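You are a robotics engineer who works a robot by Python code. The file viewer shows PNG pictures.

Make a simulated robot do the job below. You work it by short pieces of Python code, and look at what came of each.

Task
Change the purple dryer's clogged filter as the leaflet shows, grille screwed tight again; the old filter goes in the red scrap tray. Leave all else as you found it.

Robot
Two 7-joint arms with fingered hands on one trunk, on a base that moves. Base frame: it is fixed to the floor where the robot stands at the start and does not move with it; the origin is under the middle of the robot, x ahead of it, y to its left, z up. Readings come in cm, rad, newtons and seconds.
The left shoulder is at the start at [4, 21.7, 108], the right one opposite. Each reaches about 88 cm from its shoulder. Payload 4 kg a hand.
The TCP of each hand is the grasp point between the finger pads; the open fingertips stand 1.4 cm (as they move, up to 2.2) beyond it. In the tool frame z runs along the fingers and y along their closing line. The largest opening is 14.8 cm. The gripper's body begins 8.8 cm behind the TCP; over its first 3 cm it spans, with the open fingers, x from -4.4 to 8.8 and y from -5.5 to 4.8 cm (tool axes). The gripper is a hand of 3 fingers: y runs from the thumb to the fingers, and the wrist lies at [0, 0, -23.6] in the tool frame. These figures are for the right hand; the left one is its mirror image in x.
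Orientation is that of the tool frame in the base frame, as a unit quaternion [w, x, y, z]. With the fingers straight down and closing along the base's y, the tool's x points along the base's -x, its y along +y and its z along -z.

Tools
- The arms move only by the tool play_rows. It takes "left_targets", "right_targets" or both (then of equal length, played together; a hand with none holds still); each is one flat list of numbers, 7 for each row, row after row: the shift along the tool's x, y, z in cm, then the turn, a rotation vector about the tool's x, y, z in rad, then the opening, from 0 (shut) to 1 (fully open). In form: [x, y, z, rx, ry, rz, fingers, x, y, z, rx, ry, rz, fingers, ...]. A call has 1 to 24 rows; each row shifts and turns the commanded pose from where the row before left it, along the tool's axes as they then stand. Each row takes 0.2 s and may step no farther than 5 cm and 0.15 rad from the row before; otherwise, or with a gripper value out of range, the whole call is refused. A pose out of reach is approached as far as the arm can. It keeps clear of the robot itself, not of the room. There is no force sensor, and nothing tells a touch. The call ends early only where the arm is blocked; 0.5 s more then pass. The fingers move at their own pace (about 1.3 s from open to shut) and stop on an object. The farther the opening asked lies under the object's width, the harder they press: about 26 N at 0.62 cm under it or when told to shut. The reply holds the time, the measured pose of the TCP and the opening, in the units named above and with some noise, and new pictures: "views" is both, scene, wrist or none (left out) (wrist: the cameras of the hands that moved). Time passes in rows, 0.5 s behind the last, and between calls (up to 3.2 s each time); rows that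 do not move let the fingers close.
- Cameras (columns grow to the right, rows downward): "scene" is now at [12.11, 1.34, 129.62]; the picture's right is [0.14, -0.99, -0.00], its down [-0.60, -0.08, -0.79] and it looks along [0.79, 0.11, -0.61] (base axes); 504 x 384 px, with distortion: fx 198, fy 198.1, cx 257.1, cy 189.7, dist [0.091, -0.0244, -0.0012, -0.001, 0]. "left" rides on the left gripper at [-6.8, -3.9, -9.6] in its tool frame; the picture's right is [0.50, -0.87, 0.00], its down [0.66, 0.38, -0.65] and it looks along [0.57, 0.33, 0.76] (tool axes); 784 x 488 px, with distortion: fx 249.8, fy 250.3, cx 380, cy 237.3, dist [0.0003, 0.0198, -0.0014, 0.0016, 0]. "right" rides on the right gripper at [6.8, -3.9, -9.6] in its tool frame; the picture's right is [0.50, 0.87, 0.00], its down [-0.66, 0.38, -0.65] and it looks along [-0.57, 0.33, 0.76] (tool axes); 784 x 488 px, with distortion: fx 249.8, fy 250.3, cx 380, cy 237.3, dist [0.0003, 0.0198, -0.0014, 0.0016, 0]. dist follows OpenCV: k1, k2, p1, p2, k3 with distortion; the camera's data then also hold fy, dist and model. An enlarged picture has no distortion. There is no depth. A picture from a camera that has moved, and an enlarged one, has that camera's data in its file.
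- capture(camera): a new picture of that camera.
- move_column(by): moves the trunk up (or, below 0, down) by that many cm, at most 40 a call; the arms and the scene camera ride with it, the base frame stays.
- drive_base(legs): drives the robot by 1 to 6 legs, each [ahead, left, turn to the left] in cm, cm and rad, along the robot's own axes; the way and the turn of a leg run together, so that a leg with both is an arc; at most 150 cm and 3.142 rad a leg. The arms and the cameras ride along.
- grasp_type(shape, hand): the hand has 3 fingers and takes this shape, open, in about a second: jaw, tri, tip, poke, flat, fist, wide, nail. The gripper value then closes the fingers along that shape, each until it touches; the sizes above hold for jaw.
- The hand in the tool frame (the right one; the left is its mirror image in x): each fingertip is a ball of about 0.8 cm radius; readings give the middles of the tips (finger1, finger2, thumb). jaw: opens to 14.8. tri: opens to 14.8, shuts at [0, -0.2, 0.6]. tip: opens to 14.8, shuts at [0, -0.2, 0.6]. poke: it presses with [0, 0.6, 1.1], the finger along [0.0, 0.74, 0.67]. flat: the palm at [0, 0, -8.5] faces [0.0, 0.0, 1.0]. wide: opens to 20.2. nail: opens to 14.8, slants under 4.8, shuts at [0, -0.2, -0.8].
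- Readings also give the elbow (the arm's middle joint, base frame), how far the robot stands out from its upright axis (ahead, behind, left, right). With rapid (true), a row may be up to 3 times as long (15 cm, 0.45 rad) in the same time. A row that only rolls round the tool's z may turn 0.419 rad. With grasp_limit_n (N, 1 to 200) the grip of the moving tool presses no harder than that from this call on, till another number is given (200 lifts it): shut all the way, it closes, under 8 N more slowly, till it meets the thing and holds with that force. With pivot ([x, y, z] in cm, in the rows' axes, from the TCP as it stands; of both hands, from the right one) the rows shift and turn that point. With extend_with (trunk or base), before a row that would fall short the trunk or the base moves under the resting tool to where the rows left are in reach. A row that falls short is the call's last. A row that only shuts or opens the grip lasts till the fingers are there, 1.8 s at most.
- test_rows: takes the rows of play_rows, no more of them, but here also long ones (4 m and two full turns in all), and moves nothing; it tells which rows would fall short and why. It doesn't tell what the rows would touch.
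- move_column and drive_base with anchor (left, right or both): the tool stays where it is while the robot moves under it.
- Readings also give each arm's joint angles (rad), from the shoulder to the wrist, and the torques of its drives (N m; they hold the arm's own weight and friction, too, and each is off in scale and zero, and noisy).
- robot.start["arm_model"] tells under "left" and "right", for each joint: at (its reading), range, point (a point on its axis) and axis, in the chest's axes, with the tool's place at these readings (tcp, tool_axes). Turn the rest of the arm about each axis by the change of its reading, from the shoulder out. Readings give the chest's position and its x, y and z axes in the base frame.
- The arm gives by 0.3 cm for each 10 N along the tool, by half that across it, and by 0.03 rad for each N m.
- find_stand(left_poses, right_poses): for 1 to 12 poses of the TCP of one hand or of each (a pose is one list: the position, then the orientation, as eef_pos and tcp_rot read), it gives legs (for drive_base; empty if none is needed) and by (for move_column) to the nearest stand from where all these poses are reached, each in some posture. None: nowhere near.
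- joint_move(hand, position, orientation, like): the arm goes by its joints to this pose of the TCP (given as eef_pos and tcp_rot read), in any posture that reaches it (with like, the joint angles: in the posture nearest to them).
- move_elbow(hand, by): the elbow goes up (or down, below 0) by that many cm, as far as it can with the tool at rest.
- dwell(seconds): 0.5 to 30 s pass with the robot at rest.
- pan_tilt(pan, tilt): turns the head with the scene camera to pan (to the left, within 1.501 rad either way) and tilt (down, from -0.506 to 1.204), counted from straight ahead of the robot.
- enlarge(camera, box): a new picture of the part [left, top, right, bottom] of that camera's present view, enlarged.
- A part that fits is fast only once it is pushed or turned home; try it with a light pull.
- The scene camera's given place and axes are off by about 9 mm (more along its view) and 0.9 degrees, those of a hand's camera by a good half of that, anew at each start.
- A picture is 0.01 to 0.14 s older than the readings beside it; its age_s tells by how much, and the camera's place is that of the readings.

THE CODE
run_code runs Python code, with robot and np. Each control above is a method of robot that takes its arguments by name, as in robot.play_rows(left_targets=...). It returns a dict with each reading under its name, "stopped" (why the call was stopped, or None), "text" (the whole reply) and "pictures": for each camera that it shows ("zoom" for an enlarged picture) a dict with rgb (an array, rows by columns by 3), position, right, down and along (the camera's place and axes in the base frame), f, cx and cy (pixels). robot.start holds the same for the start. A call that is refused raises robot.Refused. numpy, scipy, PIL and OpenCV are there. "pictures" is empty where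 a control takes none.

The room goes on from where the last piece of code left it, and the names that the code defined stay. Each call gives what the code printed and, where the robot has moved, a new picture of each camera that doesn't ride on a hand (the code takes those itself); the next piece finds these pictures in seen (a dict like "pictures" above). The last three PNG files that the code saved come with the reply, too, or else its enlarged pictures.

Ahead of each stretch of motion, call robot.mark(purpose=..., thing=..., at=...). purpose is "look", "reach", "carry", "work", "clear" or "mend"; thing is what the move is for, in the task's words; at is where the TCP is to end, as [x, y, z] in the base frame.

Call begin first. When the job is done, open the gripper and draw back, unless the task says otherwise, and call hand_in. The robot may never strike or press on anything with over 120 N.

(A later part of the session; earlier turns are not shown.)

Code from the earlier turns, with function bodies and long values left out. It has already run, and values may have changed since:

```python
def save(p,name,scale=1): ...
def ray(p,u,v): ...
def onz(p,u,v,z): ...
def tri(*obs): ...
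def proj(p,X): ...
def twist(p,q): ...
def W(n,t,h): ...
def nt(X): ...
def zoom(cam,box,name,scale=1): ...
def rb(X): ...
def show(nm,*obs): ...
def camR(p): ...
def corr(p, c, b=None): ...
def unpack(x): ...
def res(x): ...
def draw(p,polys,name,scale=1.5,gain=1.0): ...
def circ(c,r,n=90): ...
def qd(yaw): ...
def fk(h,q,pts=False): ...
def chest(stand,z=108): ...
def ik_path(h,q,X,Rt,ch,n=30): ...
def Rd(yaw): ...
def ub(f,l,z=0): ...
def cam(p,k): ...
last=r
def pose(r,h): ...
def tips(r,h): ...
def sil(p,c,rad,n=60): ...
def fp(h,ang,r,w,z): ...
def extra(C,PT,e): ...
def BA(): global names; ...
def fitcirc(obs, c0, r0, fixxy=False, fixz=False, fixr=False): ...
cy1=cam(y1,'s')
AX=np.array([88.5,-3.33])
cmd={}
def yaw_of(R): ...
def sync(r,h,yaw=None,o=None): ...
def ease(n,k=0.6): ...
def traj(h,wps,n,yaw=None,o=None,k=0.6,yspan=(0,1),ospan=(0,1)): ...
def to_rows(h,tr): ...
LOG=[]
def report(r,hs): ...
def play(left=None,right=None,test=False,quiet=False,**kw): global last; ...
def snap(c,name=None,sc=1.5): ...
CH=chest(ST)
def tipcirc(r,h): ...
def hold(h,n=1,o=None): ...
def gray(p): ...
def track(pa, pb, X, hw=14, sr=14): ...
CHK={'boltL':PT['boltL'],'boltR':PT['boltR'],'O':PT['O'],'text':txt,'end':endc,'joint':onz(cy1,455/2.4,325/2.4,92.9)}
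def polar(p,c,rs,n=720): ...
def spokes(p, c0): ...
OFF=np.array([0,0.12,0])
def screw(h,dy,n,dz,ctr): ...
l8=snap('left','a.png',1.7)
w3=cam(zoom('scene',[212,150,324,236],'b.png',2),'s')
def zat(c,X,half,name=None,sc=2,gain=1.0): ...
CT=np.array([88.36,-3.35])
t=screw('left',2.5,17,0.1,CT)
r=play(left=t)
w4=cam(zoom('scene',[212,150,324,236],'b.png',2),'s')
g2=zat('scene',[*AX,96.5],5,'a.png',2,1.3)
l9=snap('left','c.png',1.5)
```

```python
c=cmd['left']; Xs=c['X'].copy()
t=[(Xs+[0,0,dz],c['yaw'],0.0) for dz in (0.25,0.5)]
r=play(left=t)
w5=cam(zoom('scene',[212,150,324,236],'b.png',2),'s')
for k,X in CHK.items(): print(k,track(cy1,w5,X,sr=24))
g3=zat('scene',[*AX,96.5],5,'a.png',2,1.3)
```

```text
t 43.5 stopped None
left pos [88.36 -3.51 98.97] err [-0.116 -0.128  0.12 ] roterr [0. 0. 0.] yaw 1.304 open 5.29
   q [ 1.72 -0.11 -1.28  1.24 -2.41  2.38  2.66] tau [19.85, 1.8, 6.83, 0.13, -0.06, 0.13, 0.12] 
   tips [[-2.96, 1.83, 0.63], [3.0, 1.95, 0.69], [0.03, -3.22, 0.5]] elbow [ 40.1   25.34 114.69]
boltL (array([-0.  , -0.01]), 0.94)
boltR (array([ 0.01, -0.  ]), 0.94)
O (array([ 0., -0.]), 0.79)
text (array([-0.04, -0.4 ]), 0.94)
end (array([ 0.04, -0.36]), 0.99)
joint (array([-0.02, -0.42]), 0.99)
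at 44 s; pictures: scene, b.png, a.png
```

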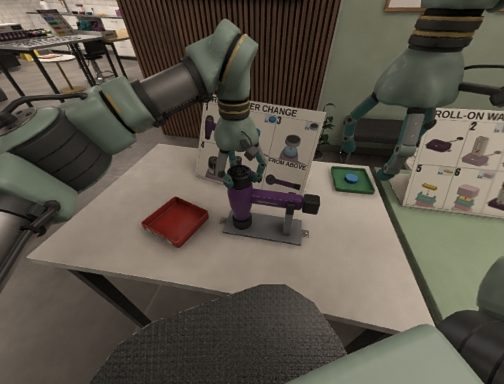

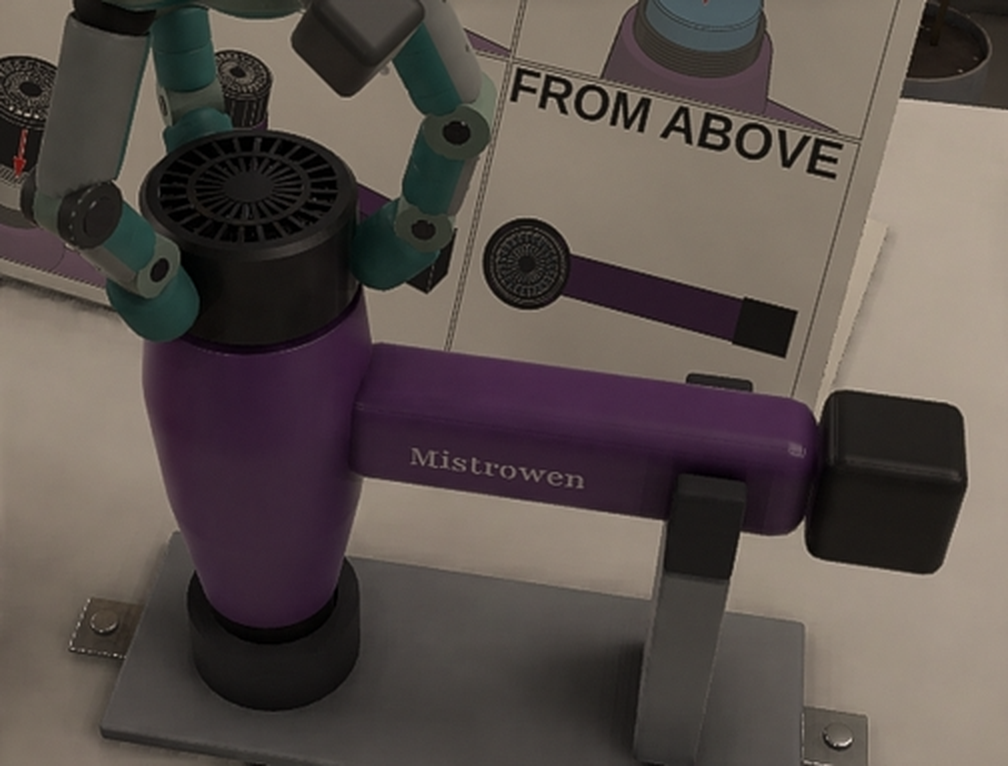

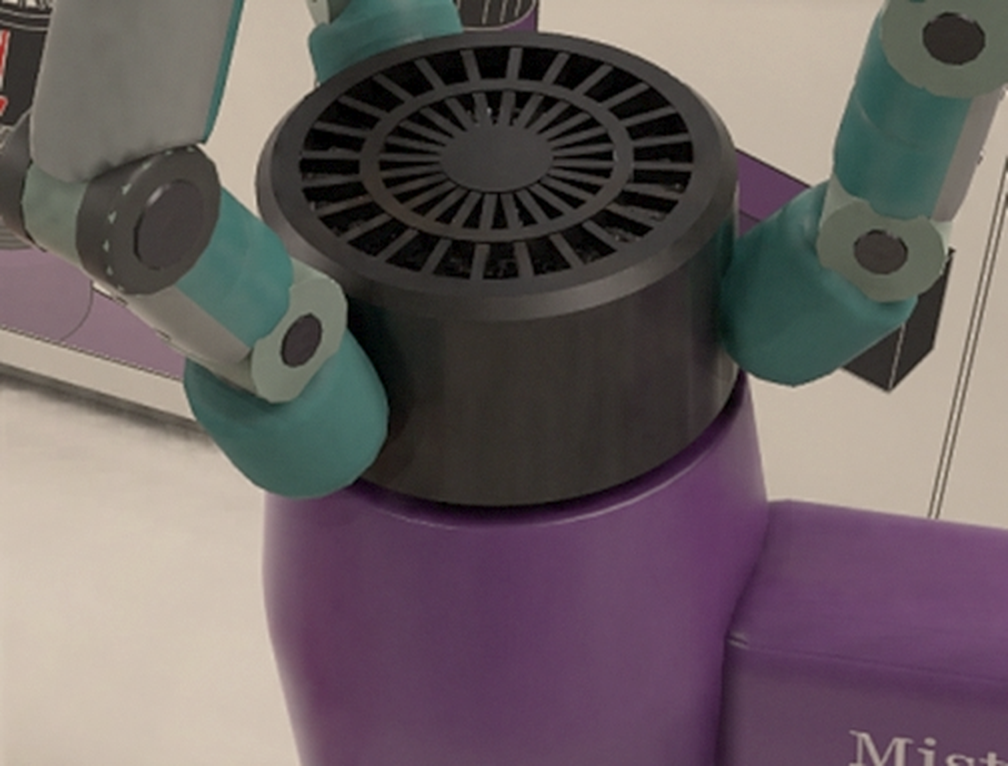

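```python
robot.mark(purpose="work", thing="grille (unscrew, new grip)", at=[88.45,-3.3,98.45])
c=cmd['left']; y=c['yaw']; Xd=np.array([88.48,-3.3,98.28])
t=[((c['X']+Xd)/2,y,0.0),(Xd,y,0.0),(Xd,y,7.8/14.8)]
t+=[(Xd,y-5.6*k/14,7.8/14.8) for k in range(1,15)]
r=play(left=t)
w6=cam(zoom('scene',[212,150,324,236],'b.png',2),'s')
for k,X in CHK.items(): print(k,track(cy1,w6,X,sr=24))
g4=zat('scene',[*AX,96.5],5,'a.png',2,1.3); l10=snap('left')
print(spokes(g4,[*AX,99.62]),spokes(l10,[*AX,99.62]),r['chest position'])
```

```text
t 49.2 stopped None
left pos [88.39 -3.29 98.5 ] err [-0.09  0.01  0.22] roterr [-0.001 -0.002  0.004] yaw -4.296 open 7.78
   q [ 1.99 -0.1  -1.72  1.24 -1.71  1.86 -2.72] tau [15.78, 3.78, 5.13, -1.57, 0.06, 0.05, 0.18] 
   tips [[-4.09, 2.31, 0.59], [4.03, 2.37, 0.63], [0.02, -4.7, 0.62]] elbow [ 37.8   24.45 122.24]
boltL (array([-0.  ,  0.01]), 0.96)
boltR (array([ 0., -0.]), 0.94)
O (array([0.01, 0.  ]), 0.93)
text (array([0., 0.]), 0.98)
end (array([0.01, 0.02]), 1.0)
joint (array([ 0.01, -0.  ]), 1.0)
(array([88.5 , -3.27]), np.float64(5.86), np.float64(2.96)) (array([88.3 , -3.46]), np.float64(5.37), np.float64(5.14)) [131.82, 18.91, 107.91]
at 49 s; pictures: scene, b.png, a.png
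```

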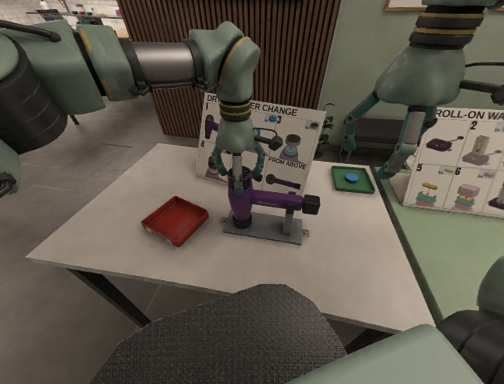

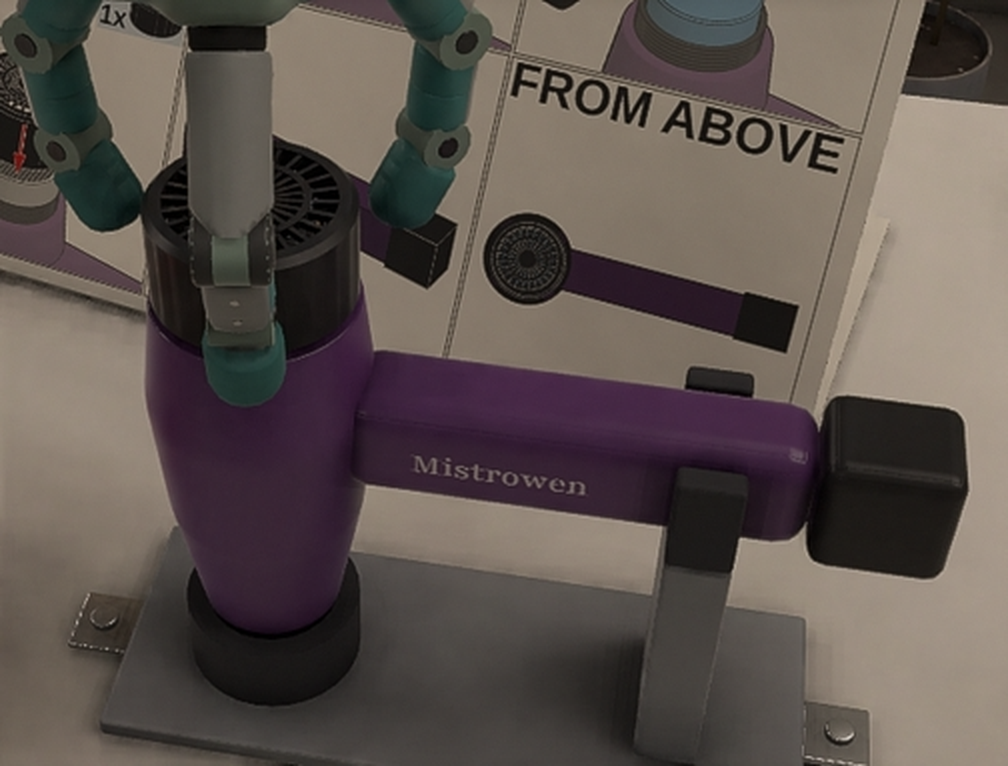

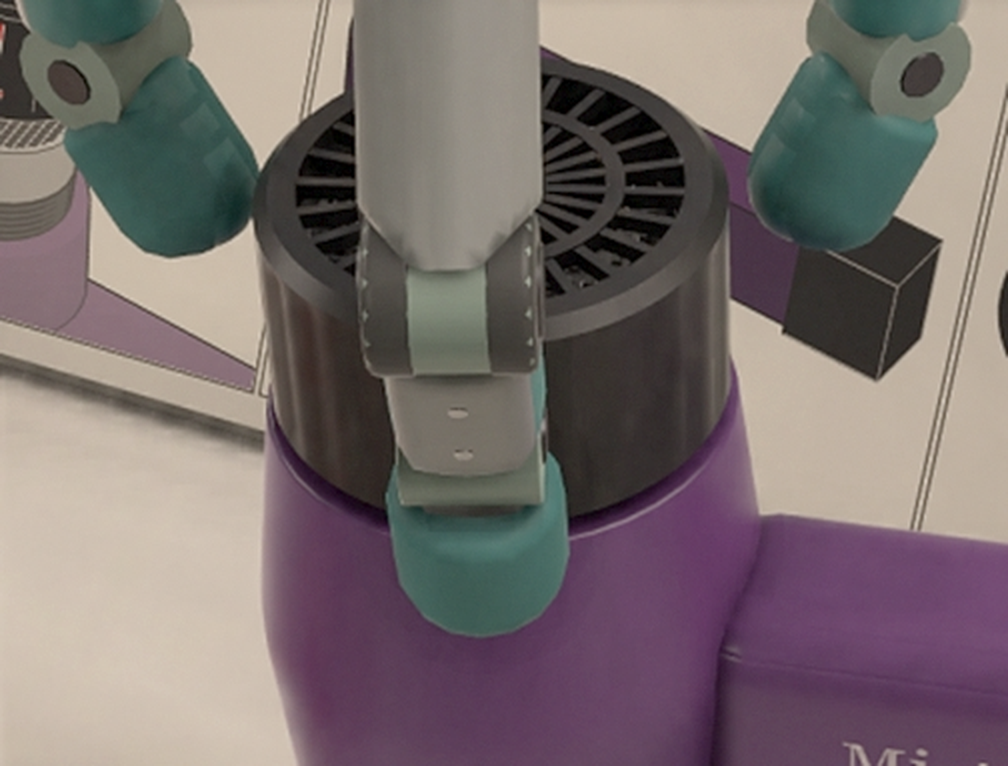

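```python
robot.mark(purpose="work", thing="grille (unscrew)", at=[88.45,-3.3,99.3])
CT=np.array([88.45,-3.28]); c=cmd['left']
X1=np.r_[CT,98.25]-Rd(c['yaw'])@OFF
t=[(X1,c['yaw'],7.0/14.8),(X1,c['yaw'],0.0)]
keep=dict(cmd['left']); cmd['left']={'X':X1,'R':Rd(c['yaw']),'yaw':c['yaw'],'o':0.0}
t2=screw('left',5.6,38,0.28,CT); cmd['left']=keep
t+=t2; Xe,ye,_=t2[-1]
t+=[(Xe+[0,0,dz],ye,0.0) for dz in (0.25,0.5)]
r=play(left=t)
print(tipcirc(r,'left'),r['chest position'])
w7=cam(zoom('scene',[212,150,324,236],'b.png',2),'s')
for k,X in CHK.items(): print(k,track(cy1,w7,X,sr=24))
g5=zat('scene',[*AX,96.5],5,'a.png',2,1.3)
```

```text
t 59.5 stopped None
left pos [88.52 -3.2  99.22] err [-0.046  0.112  0.19 ] roterr [-0.004 -0.001 -0.003] yaw 1.304 open 5.35
   q [ 1.75 -0.11 -1.31  1.24 -2.36  2.35  2.68] tau [20.01, 2.33, 6.65, -0.19, 0.02, 0.19, 0.07] 
   tips [[-2.98, 1.83, 0.5], [3.02, 1.81, 0.54], [0.02, -3.34, 0.5]] elbow [ 39.86  25.01 115.09]
(array([0.01, 0.11, 0.51]), np.float64(5.304214814873294), array([88.41, -3.19, 98.71])) [131.65, 18.93, 107.9]
boltL (array([-0.01, -0.01]), 0.95)
boltR (array([-0., -0.]), 0.95)
O (array([-0., -0.]), 0.83)
text (array([ 0.01, -0.23]), 0.95)
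end (array([ 0.06, -0.19]), 1.0)
joint (array([ 0.02, -0.25]), 0.99)
at 59 s; pictures: scene, b.png, a.png
```

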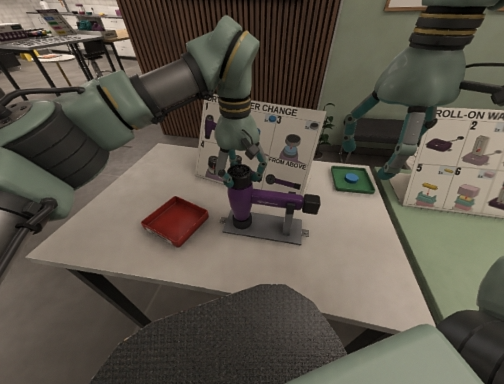

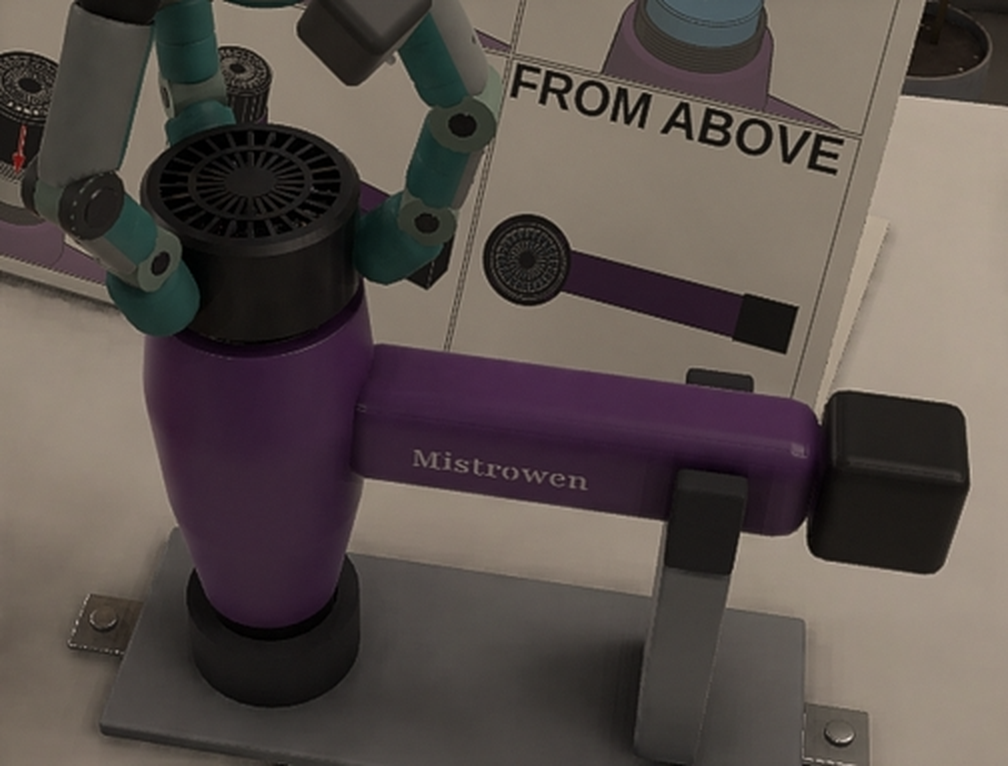

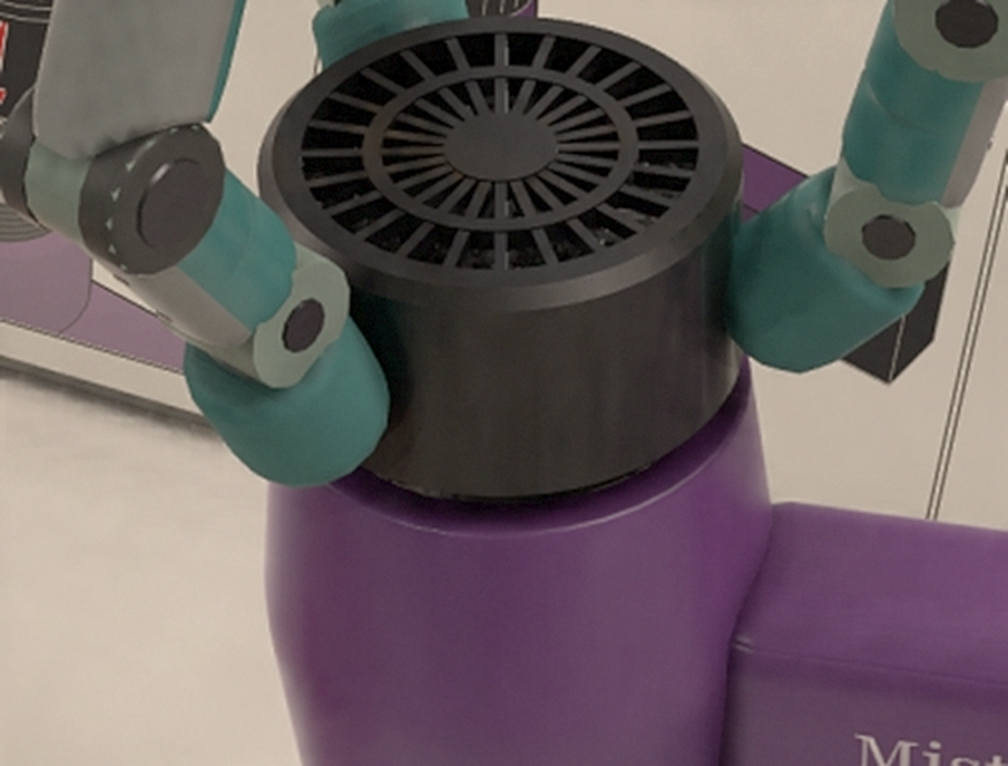

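```python
robot.mark(purpose="work", thing="grille (unscrew)", at=[88.45,-3.3,99.4])
c=cmd['left']; y=c['yaw']; Xd=np.array([88.5,-3.3,98.55])
t=[((c['X']+Xd)/2,y,0.0),(Xd,y,0.0),(Xd,y,7.8/14.8)]
t+=[(Xd,y-4.8*k/12,7.8/14.8) for k in range(1,13)]
y2=y-4.8; X1=np.r_[CT,98.55]-Rd(y2)@OFF
t+=[(X1,y2,7.0/14.8),(X1,y2,0.0)]
keep=dict(cmd['left']); cmd['left']={'X':X1,'R':Rd(y2),'yaw':y2,'o':0.0}
t2=screw('left',2.0,14,0.1,CT); cmd['left']=keep
Xe,ye,_=t2[-1]
play(left=t)
r=play(left=t2+[(Xe+[0,0,dz],ye,0.0) for dz in (0.25,0.5)])
print(tipcirc(r,'left'),r['chest position'])
w8=cam(zoom('scene',[212,150,324,236],'b.png',2),'s')
for k,X in CHK.items(): print(k,track(cy1,w8,X,sr=24))
g6=zat('scene',[*AX,96.5],5,'a.png',2,1.3)
```

```text
t 65.3 stopped None
left pos [88.57 -3.2  98.86] err [ 0.078 -0.033  0.31 ] roterr [-0.002 -0.002  0.   ] yaw -3.496 open 5.39
   q [ 1.97 -0.1  -1.69  1.23 -1.76  1.9  -1.93] tau [17.1, 4.65, 4.62, -2.14, -0.31, 0.04, 0.14] 
   tips [[-3.21, 1.9, 0.5], [2.99, 1.72, 0.55], [0.03, -3.13, 0.54]] elbow [ 38.2   24.75 121.73]
t 68.9 stopped None
left pos [88.27 -3.39 99.51] err [-0.06  -0.101  0.36 ] roterr [-0.002  0.004  0.003] yaw -1.496 open 5.46
   q [ 1.92 -0.09 -1.59  1.22 -1.9   2.01  0.03] tau [16.65, 2.66, 5.23, -1.5, 0.11, 0.15, 0.12] 
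   tips [[-3.36, 1.64, 0.48], [3.03, 1.75, 0.55], [-0.01, -3.16, 0.55]] elbow [ 38.48  24.81 120.57]
(array([-0.14,  0.32,  0.53]), np.float64(5.359723384650875), array([88.6 , -3.51, 98.98])) [131.79, 18.96, 107.9]
boltL (array([-0.  , -0.01]), 0.93)
boltR (array([-0.01, -0.01]), 0.95)
O (array([-0.01, -0.01]), 0.88)
text (array([-0.07, -0.04]), 0.94)
end (array([-0.08, -0.07]), 0.99)
joint (array([-0.08, -0.04]), 0.99)
at 69 s; pictures: scene, b.png, a.png
```

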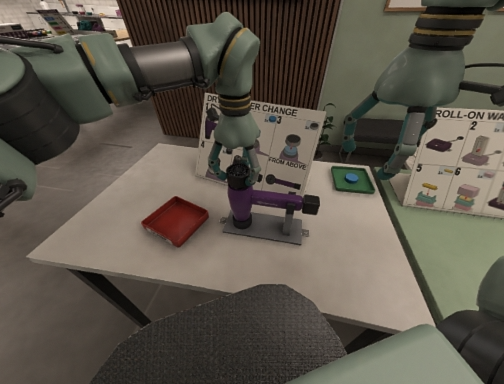

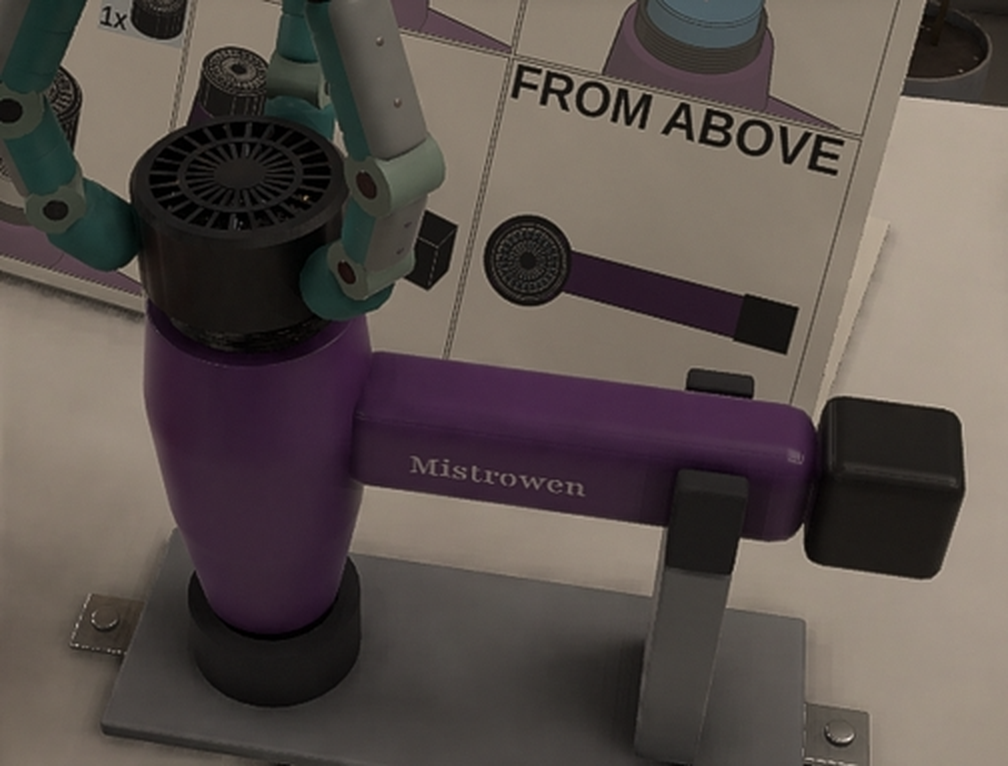

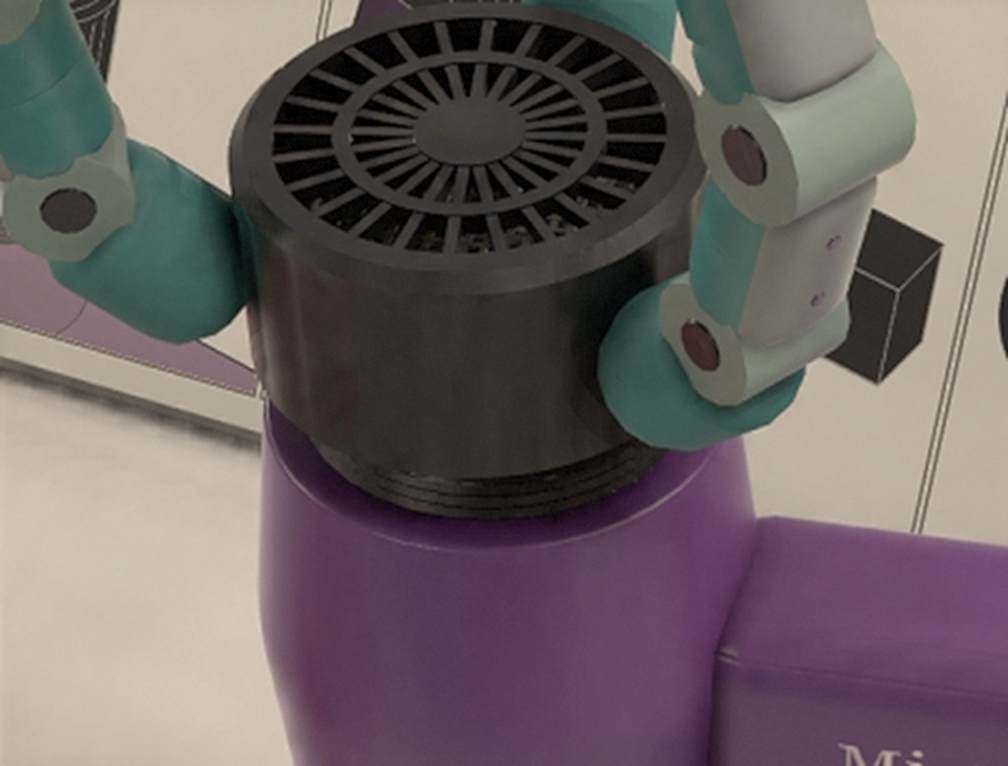

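```python
l11=snap('left','c.png',1.7)
hub_s=((469+.5)/2-.5,(130+.5)/2-.5)
for z in (100.3,100.5,100.7): print(z,onz(g6,*hub_s,z),spokes(l11,[88.5,-3.5,z]))
gr=zat('right',[*AX,98],6,'b.png',1.5,1.3)
Xh=onz(g6,*hub_s,100.5)
draw(g6,[circ(Xh-[0,0,.15],2.95),circ(Xh-[0,0,3.15],2.95),circ([*AX,96.15],3.0)],'a.png',2,1.8)
```

```text
100.3 [ 88.27  -3.71 100.3 ] (array([88.66, -3.16]), np.float64(4.59), np.float64(6.83))
100.5 [ 88.51  -3.57 100.5 ] (array([88.59, -3.31]), np.float64(4.61), np.float64(7.0))
100.7 [ 88.75  -3.44 100.7 ] (array([88.52, -3.46]), np.float64(4.67), np.float64(7.15))
at 69 s; pictures: c.png, b.png, a.png
```

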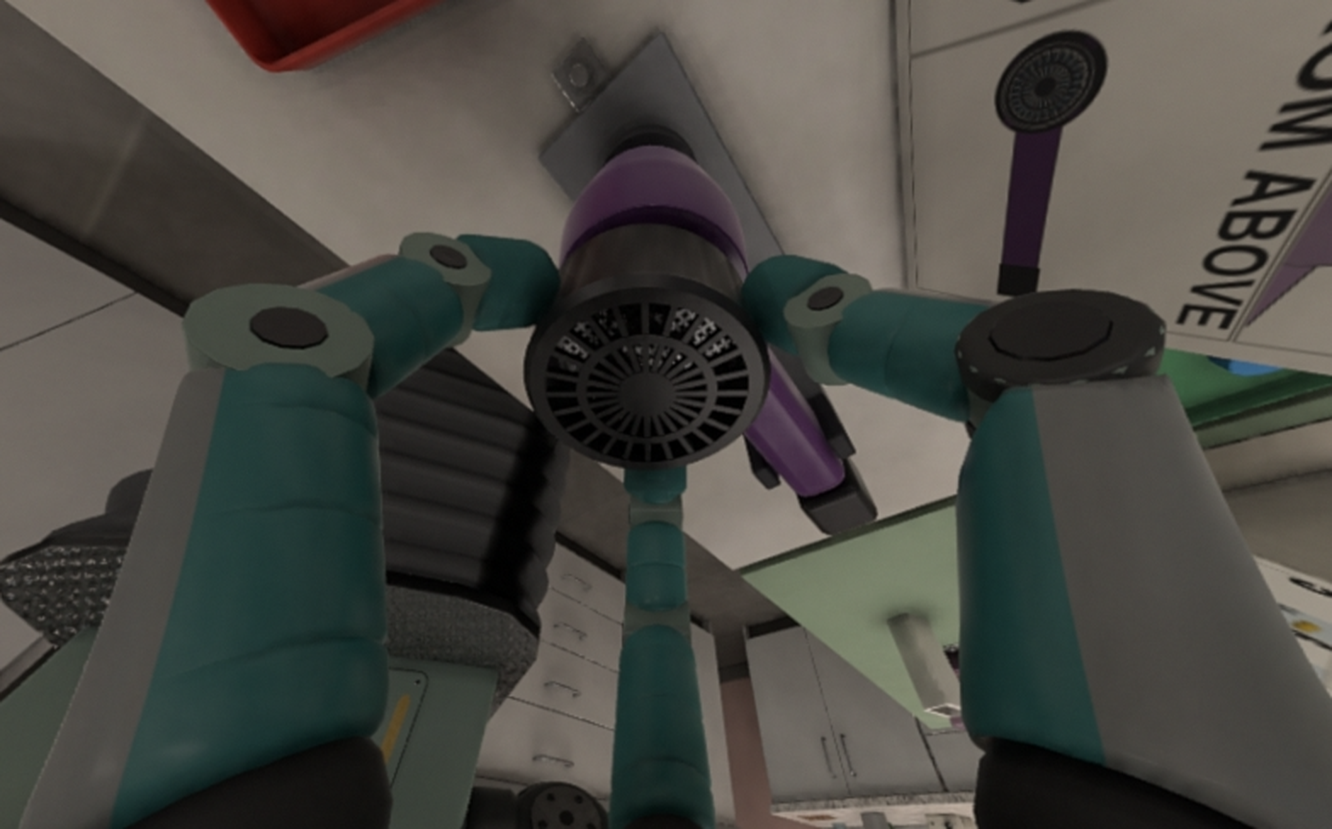

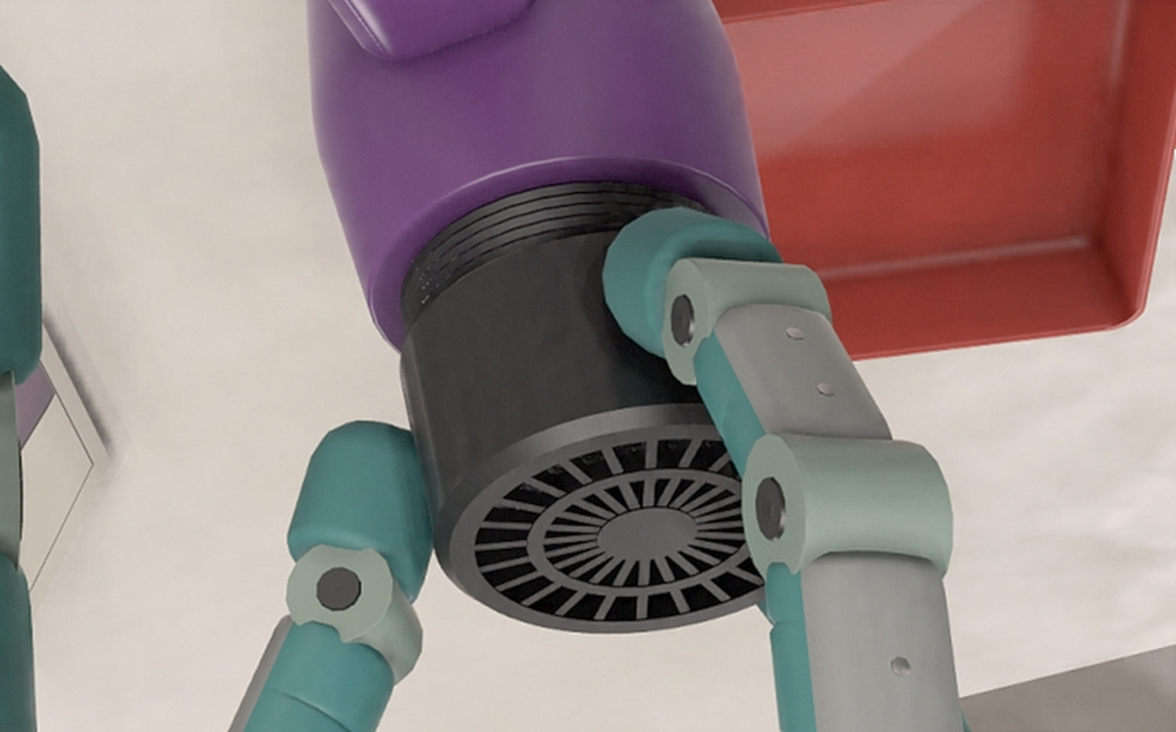

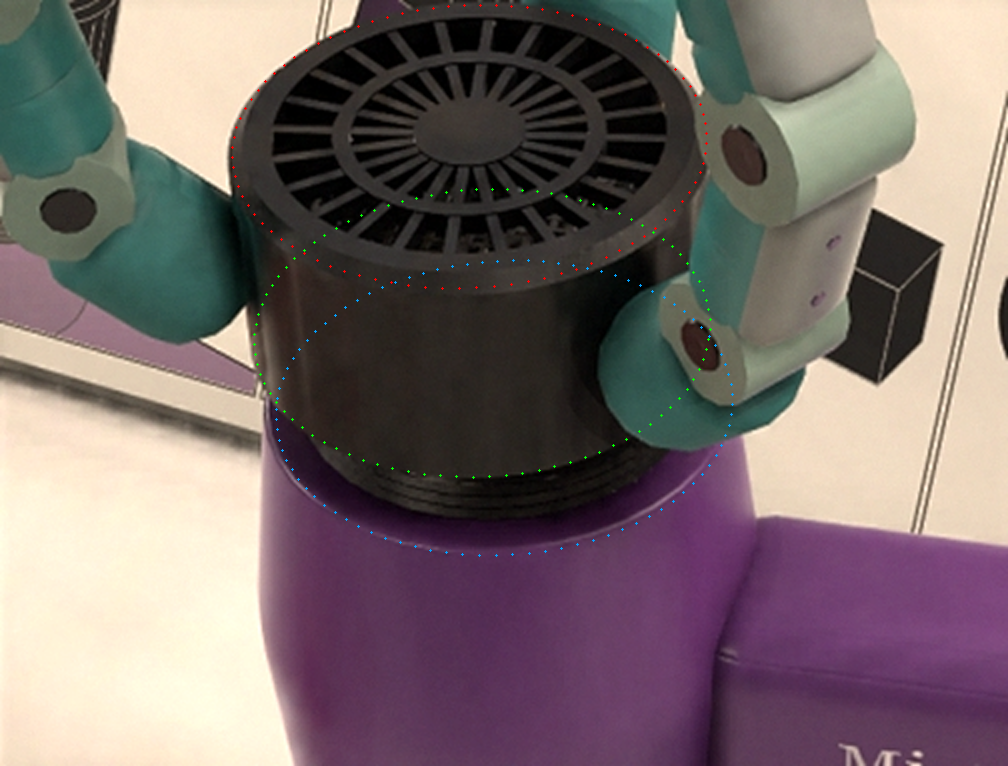

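```python
def px(u,v,s): return ((u+.5)/s-.5,(v+.5)/s-.5)
Xh,e=tri((g6,*px(469,130,2)),(gr,*px(648,534,1.5)));print(Xh,e)
X,R=pose(last,'left'); HUB_T=R.T@(Xh-X); print('hub in tool',HUB_T)
robot.mark(purpose="carry", thing="grille (lift off)", at=[88.2,-3.2,103.5])
c=cmd['left']; d=np.r_[np.array([88.45,-3.35])-Xh[:2],0]; print(d)
t=[(c['X']+d*k+[0,0,dz],c['yaw'],0.0) for k,dz in ((.7,0.1),(1,0.4),(1,0.9),(1,1.5),(1,2.3),(1,3.2),(1,4.0))]
r=play(left=t)
g7=zat('scene',[*AX,99],6.5,'a.png',2,1.3)
gr2=zat('right',[*AX,99],6,'b.png',1.5,1.3)
```

```text
[ 88.72  -3.46 100.72] [0.03, 0.03]
hub in tool [-0.11  0.44 -1.21]
[-0.27  0.11  0.  ]
t 70.8 stopped None
left pos [ 88.13  -3.23 103.57] err [ 0.073 -0.056  0.42 ] roterr [ 0.     0.    -0.001] yaw -1.496 open 5.46
   q [ 2.   -0.12 -1.6   1.11 -1.85  2.07 -0.07] tau [16.31, 2.96, 4.34, -1.7, 0.1, 0.17, 0.09] 
   tips [[-3.36, 1.64, 0.48], [3.03, 1.75, 0.55], [-0.01, -3.16, 0.55]] elbow [ 37.94  23.32 123.22]
at 71 s; pictures: scene, a.png, b.png
```

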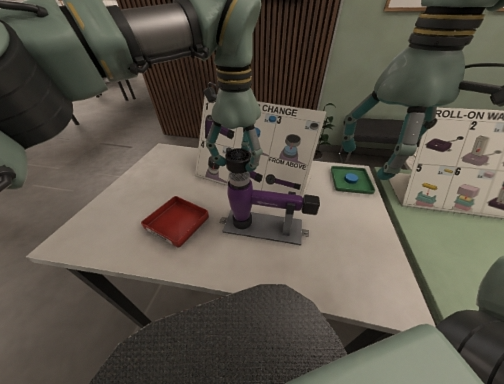

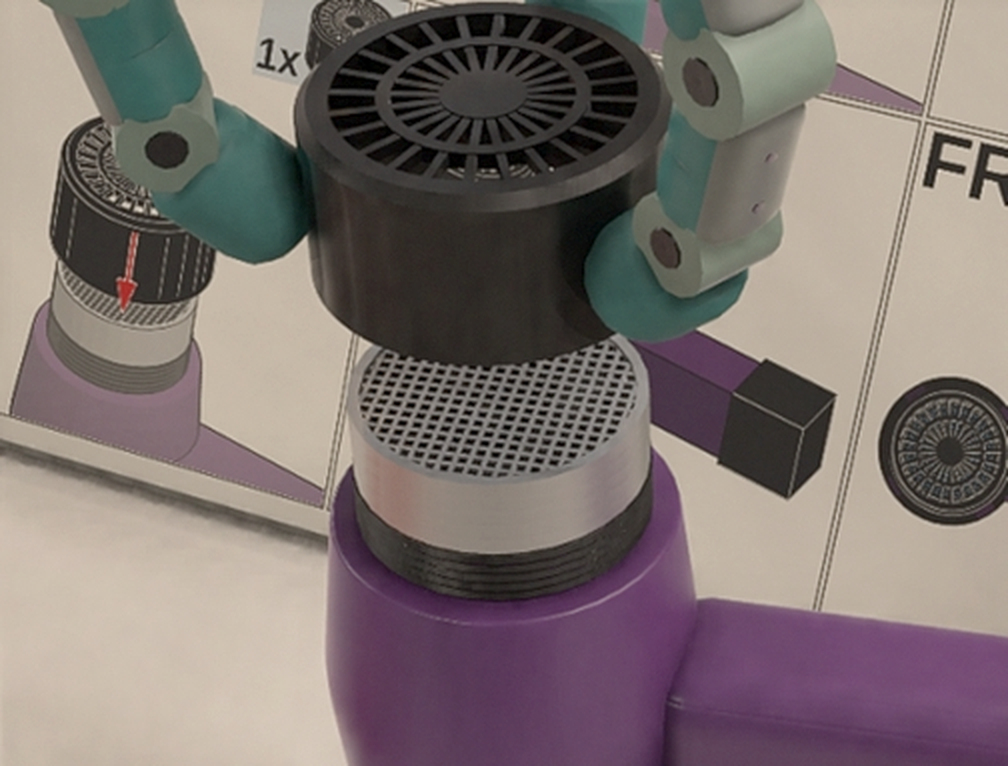

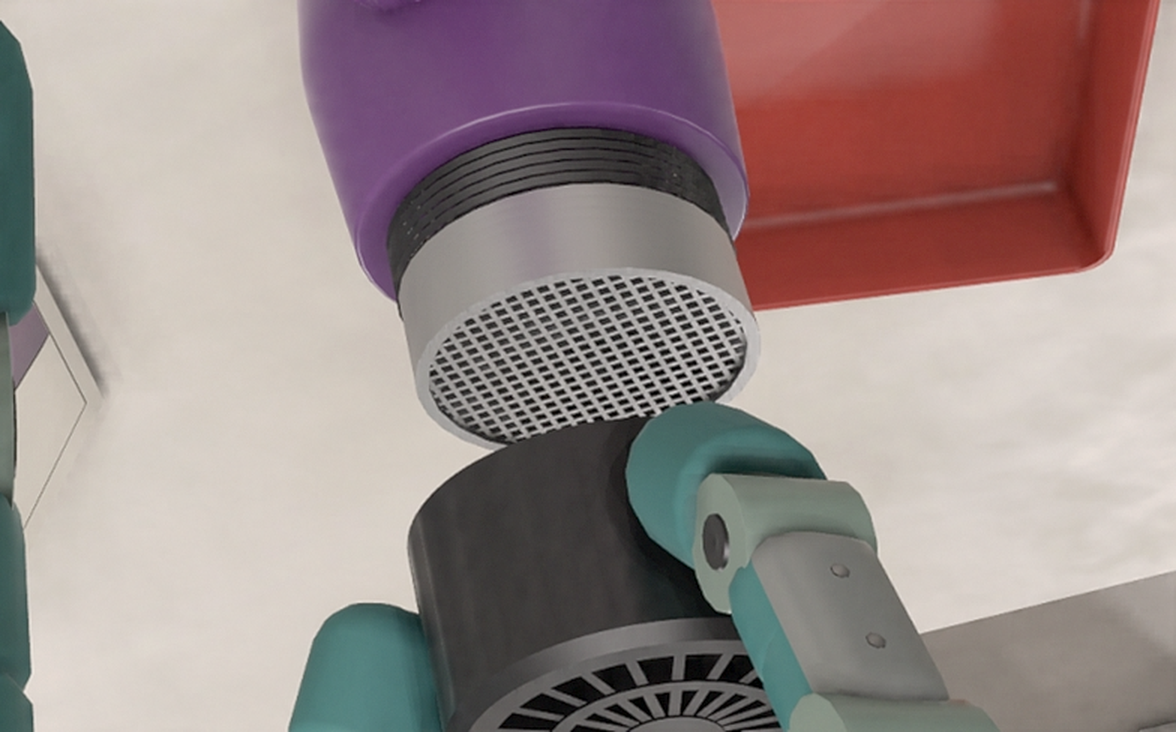

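```python
def refine(c,X,rad,rng=4,sign=None,arc=None):
    pass
mt=fitcirc([(g7,349,402,2),(g7,649,388,2),(g7,500,482,2),(g7,400,462,2),(g7,600,456,2),(gr2,415,385,1.5),(gr2,760,340,1.5),(gr2,610,268,1.5),(gr2,500,290,1.5),(gr2,700,283,1.5),(gr2,470,438,1.5)],[*AX,98.8],2.55);print('mesh top',mt)
mb=fitcirc([(g7,500,554,2),(g7,400,531,2),(g7,600,528,2),(g7,362,497,2),(g7,640,495,2),(gr2,590,183,1.5),(gr2,480,208,1.5),(gr2,690,203,1.5),(gr2,420,250,1.5)],[*mt[0][:2],97.2],2.55,fixxy=True);print('mesh bottom',mb)
nb=fitcirc([(g7,500,599,2),(g7,400,573,2),(g7,600,573,2),(gr2,580,126,1.5),(gr2,470,152,1.5),(gr2,680,146,1.5)],[*mt[0][:2],96.2],2.55,fixxy=True);print('neck bottom',nb)
draw(g7,[circ(mt[0][:3],mt[0][3]),circ(mb[0][:3],mb[0][3]),circ(nb[0][:3],nb[0][3])],'a.png',2,1.8)
draw(gr2,[circ(mt[0][:3],mt[0][3]),circ(mb[0][:3],mb[0][3]),circ(nb[0][:3],nb[0][3])],'b.png',1.5,1.3)
Lpose_off=pose(last,'left'); Lq_off=last['left_joint angles']
```

```text
mesh top (array([88.52, -3.37, 98.96,  2.54]), array([ 0.  ,  0.02,  0.04,  0.02,  0.07,  0.03,  0.01, -0.05, -0.  , -0.1 , -0.04]))
mesh bottom (array([88.52, -3.37, 97.57,  2.68]), array([ 0.11,  0.04,  0.07, -0.01,  0.03, -0.03, -0.04, -0.09, -0.07]))
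neck bottom (array([88.52, -3.37, 96.59,  2.74]), array([ 0.07, -0.01,  0.01,  0.01, -0.06, -0.02]))
at 71 s; pictures: a.png, b.png
```

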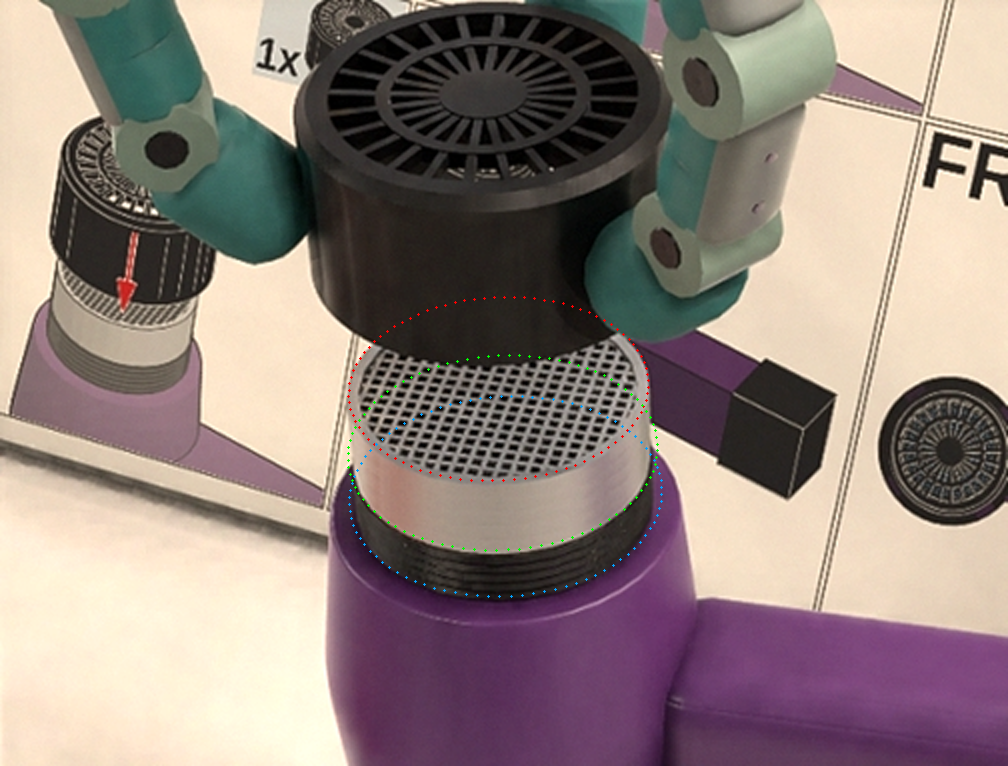

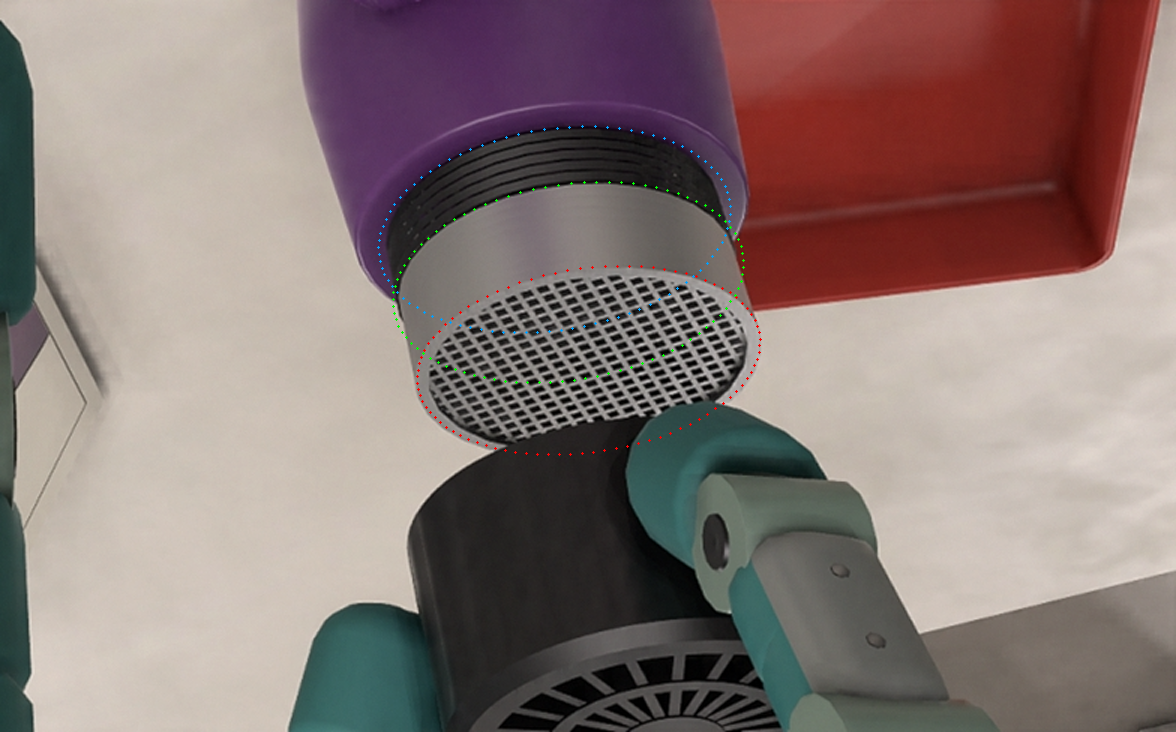

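```python
sync(last,'left');sync(last,'right')
YR=-1.086; AX=np.array([88.5,-3.35])
PARK=ub(42,42,108)
tl=traj('left',[ub(55,18,106.5),PARK],15)
tr_=hold('right',3)+traj('right',[ub(59,-2,107.5),[*AX,104.5]],12,yaw=YR,o=7.6/14.8)
play(left=tl,right=tr_,test=True)
print([round(float(np.linalg.norm((a[0]-b[0])[:2])),1) for a,b in zip(tl,tr_)])
print(ik_path('left',last['left_joint angles'],PARK,Rd(cmd['left']['yaw']),CH))
robot.mark(purpose="reach", thing="mesh screen", at=[88.5,-3.35,98.8])
r=play(left=tl,right=tr_)
r6=snap('right')
draw(r6,[circ([*AX,98.95],2.55),circ([*AX,97.3],2.55),np.vstack([sil(r6,t,.8,30) for t in tips(last,'right')])],'a.png',1.7,1.1)
```

```text
left max step 3.4681760162065274 0.0
right max step 2.949468940396051 0.11329883474408507
every row is in reach
left fingertips at the last pose, as now bent (base frame): [[114.8, -37.6, 107.4], [114.3, -31.4, 107.4], [109.7, -34.7, 107.4]]
right fingertips at the last pose, as now bent (base frame): [[88.8, 1.4, 104.0], [92.6, -5.8, 104.0], [84.3, -5.6, 104.0]]
[27.8, 29.5, 31.5, 32.8, 33.7, 34.5, 35.2, 35.8, 36.4, 36.9, 37.5, 38.1, 38.7, 39.2, 39.6]
(array([ 2.22,  0.76, -1.85,  1.53, -1.91,  2.22, -0.67]), np.float64(1.0048591735576161e-14), np.float64(1.1106666949055225e-16), array([139.95, -33.15, 124.64]))
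t 75.1 stopped None
left pos [112.8  -34.53 107.91] err [-0.115 -0.004 -0.09 ] roterr [ 0.001  0.001 -0.   ] yaw -1.497 open 5.53
   q [ 2.23  0.76 -1.85  1.52 -1.9   2.21 -0.67] tau [13.9, -5.55, 5.29, -1.34, 0.09, 0.06, 0.13] 
   tips [[-3.19, 1.73, 0.45], [3.01, 1.65, 0.52], [-0.03, -3.34, 0.45]] elbow [ 14.87  45.19 124.9 ]
right pos [ 88.55  -3.41 104.46] err [ 0.05 -0.06 -0.04] roterr [ 0.001 -0.005  0.001] yaw -1.086 open 7.63
   q [ 2.05  0.46 -1.63  1.62 -1.85  2.1   0.67] tau [16.5, -1.19, 5.51, -1.05, 0.04, 0.07, -0.09] 
   tips [[4.02, 2.35, 0.59], [-4.04, 2.32, 0.63], [0.03, -4.55, 0.55]] elbow [ 59.89 -20.99 123.41]
at 75 s; pictures: scene, a.png
```

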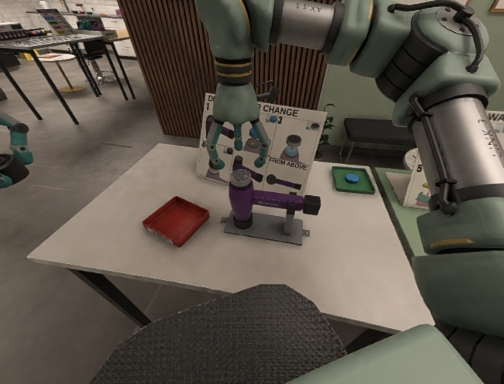

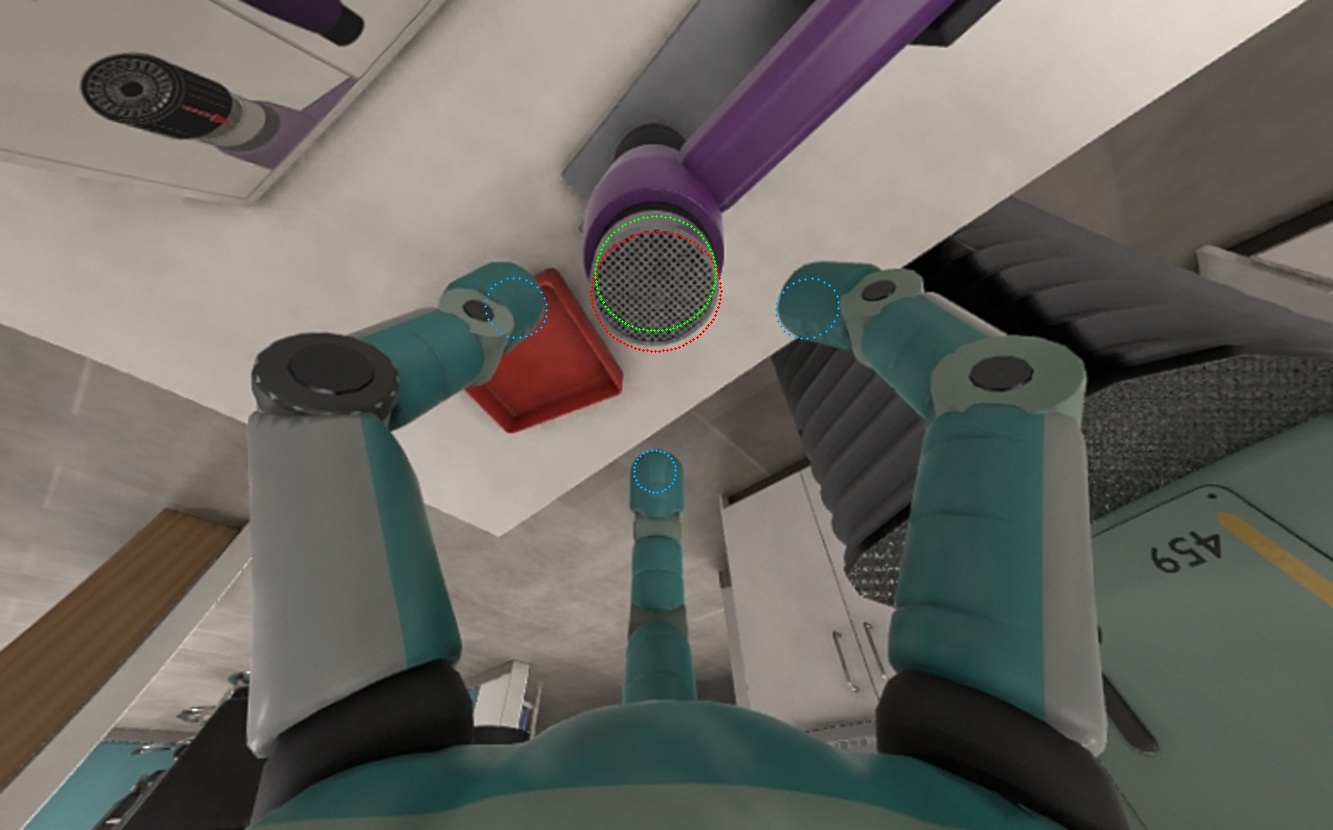

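```python
m1=zat('right',[*AX,98.5],4,'a.png',1.5)
m2=zat('scene',[*AX,98.5],4.5,'b.png',2,1.2)
```

```text
at 75 s; pictures: a.png, b.png
```

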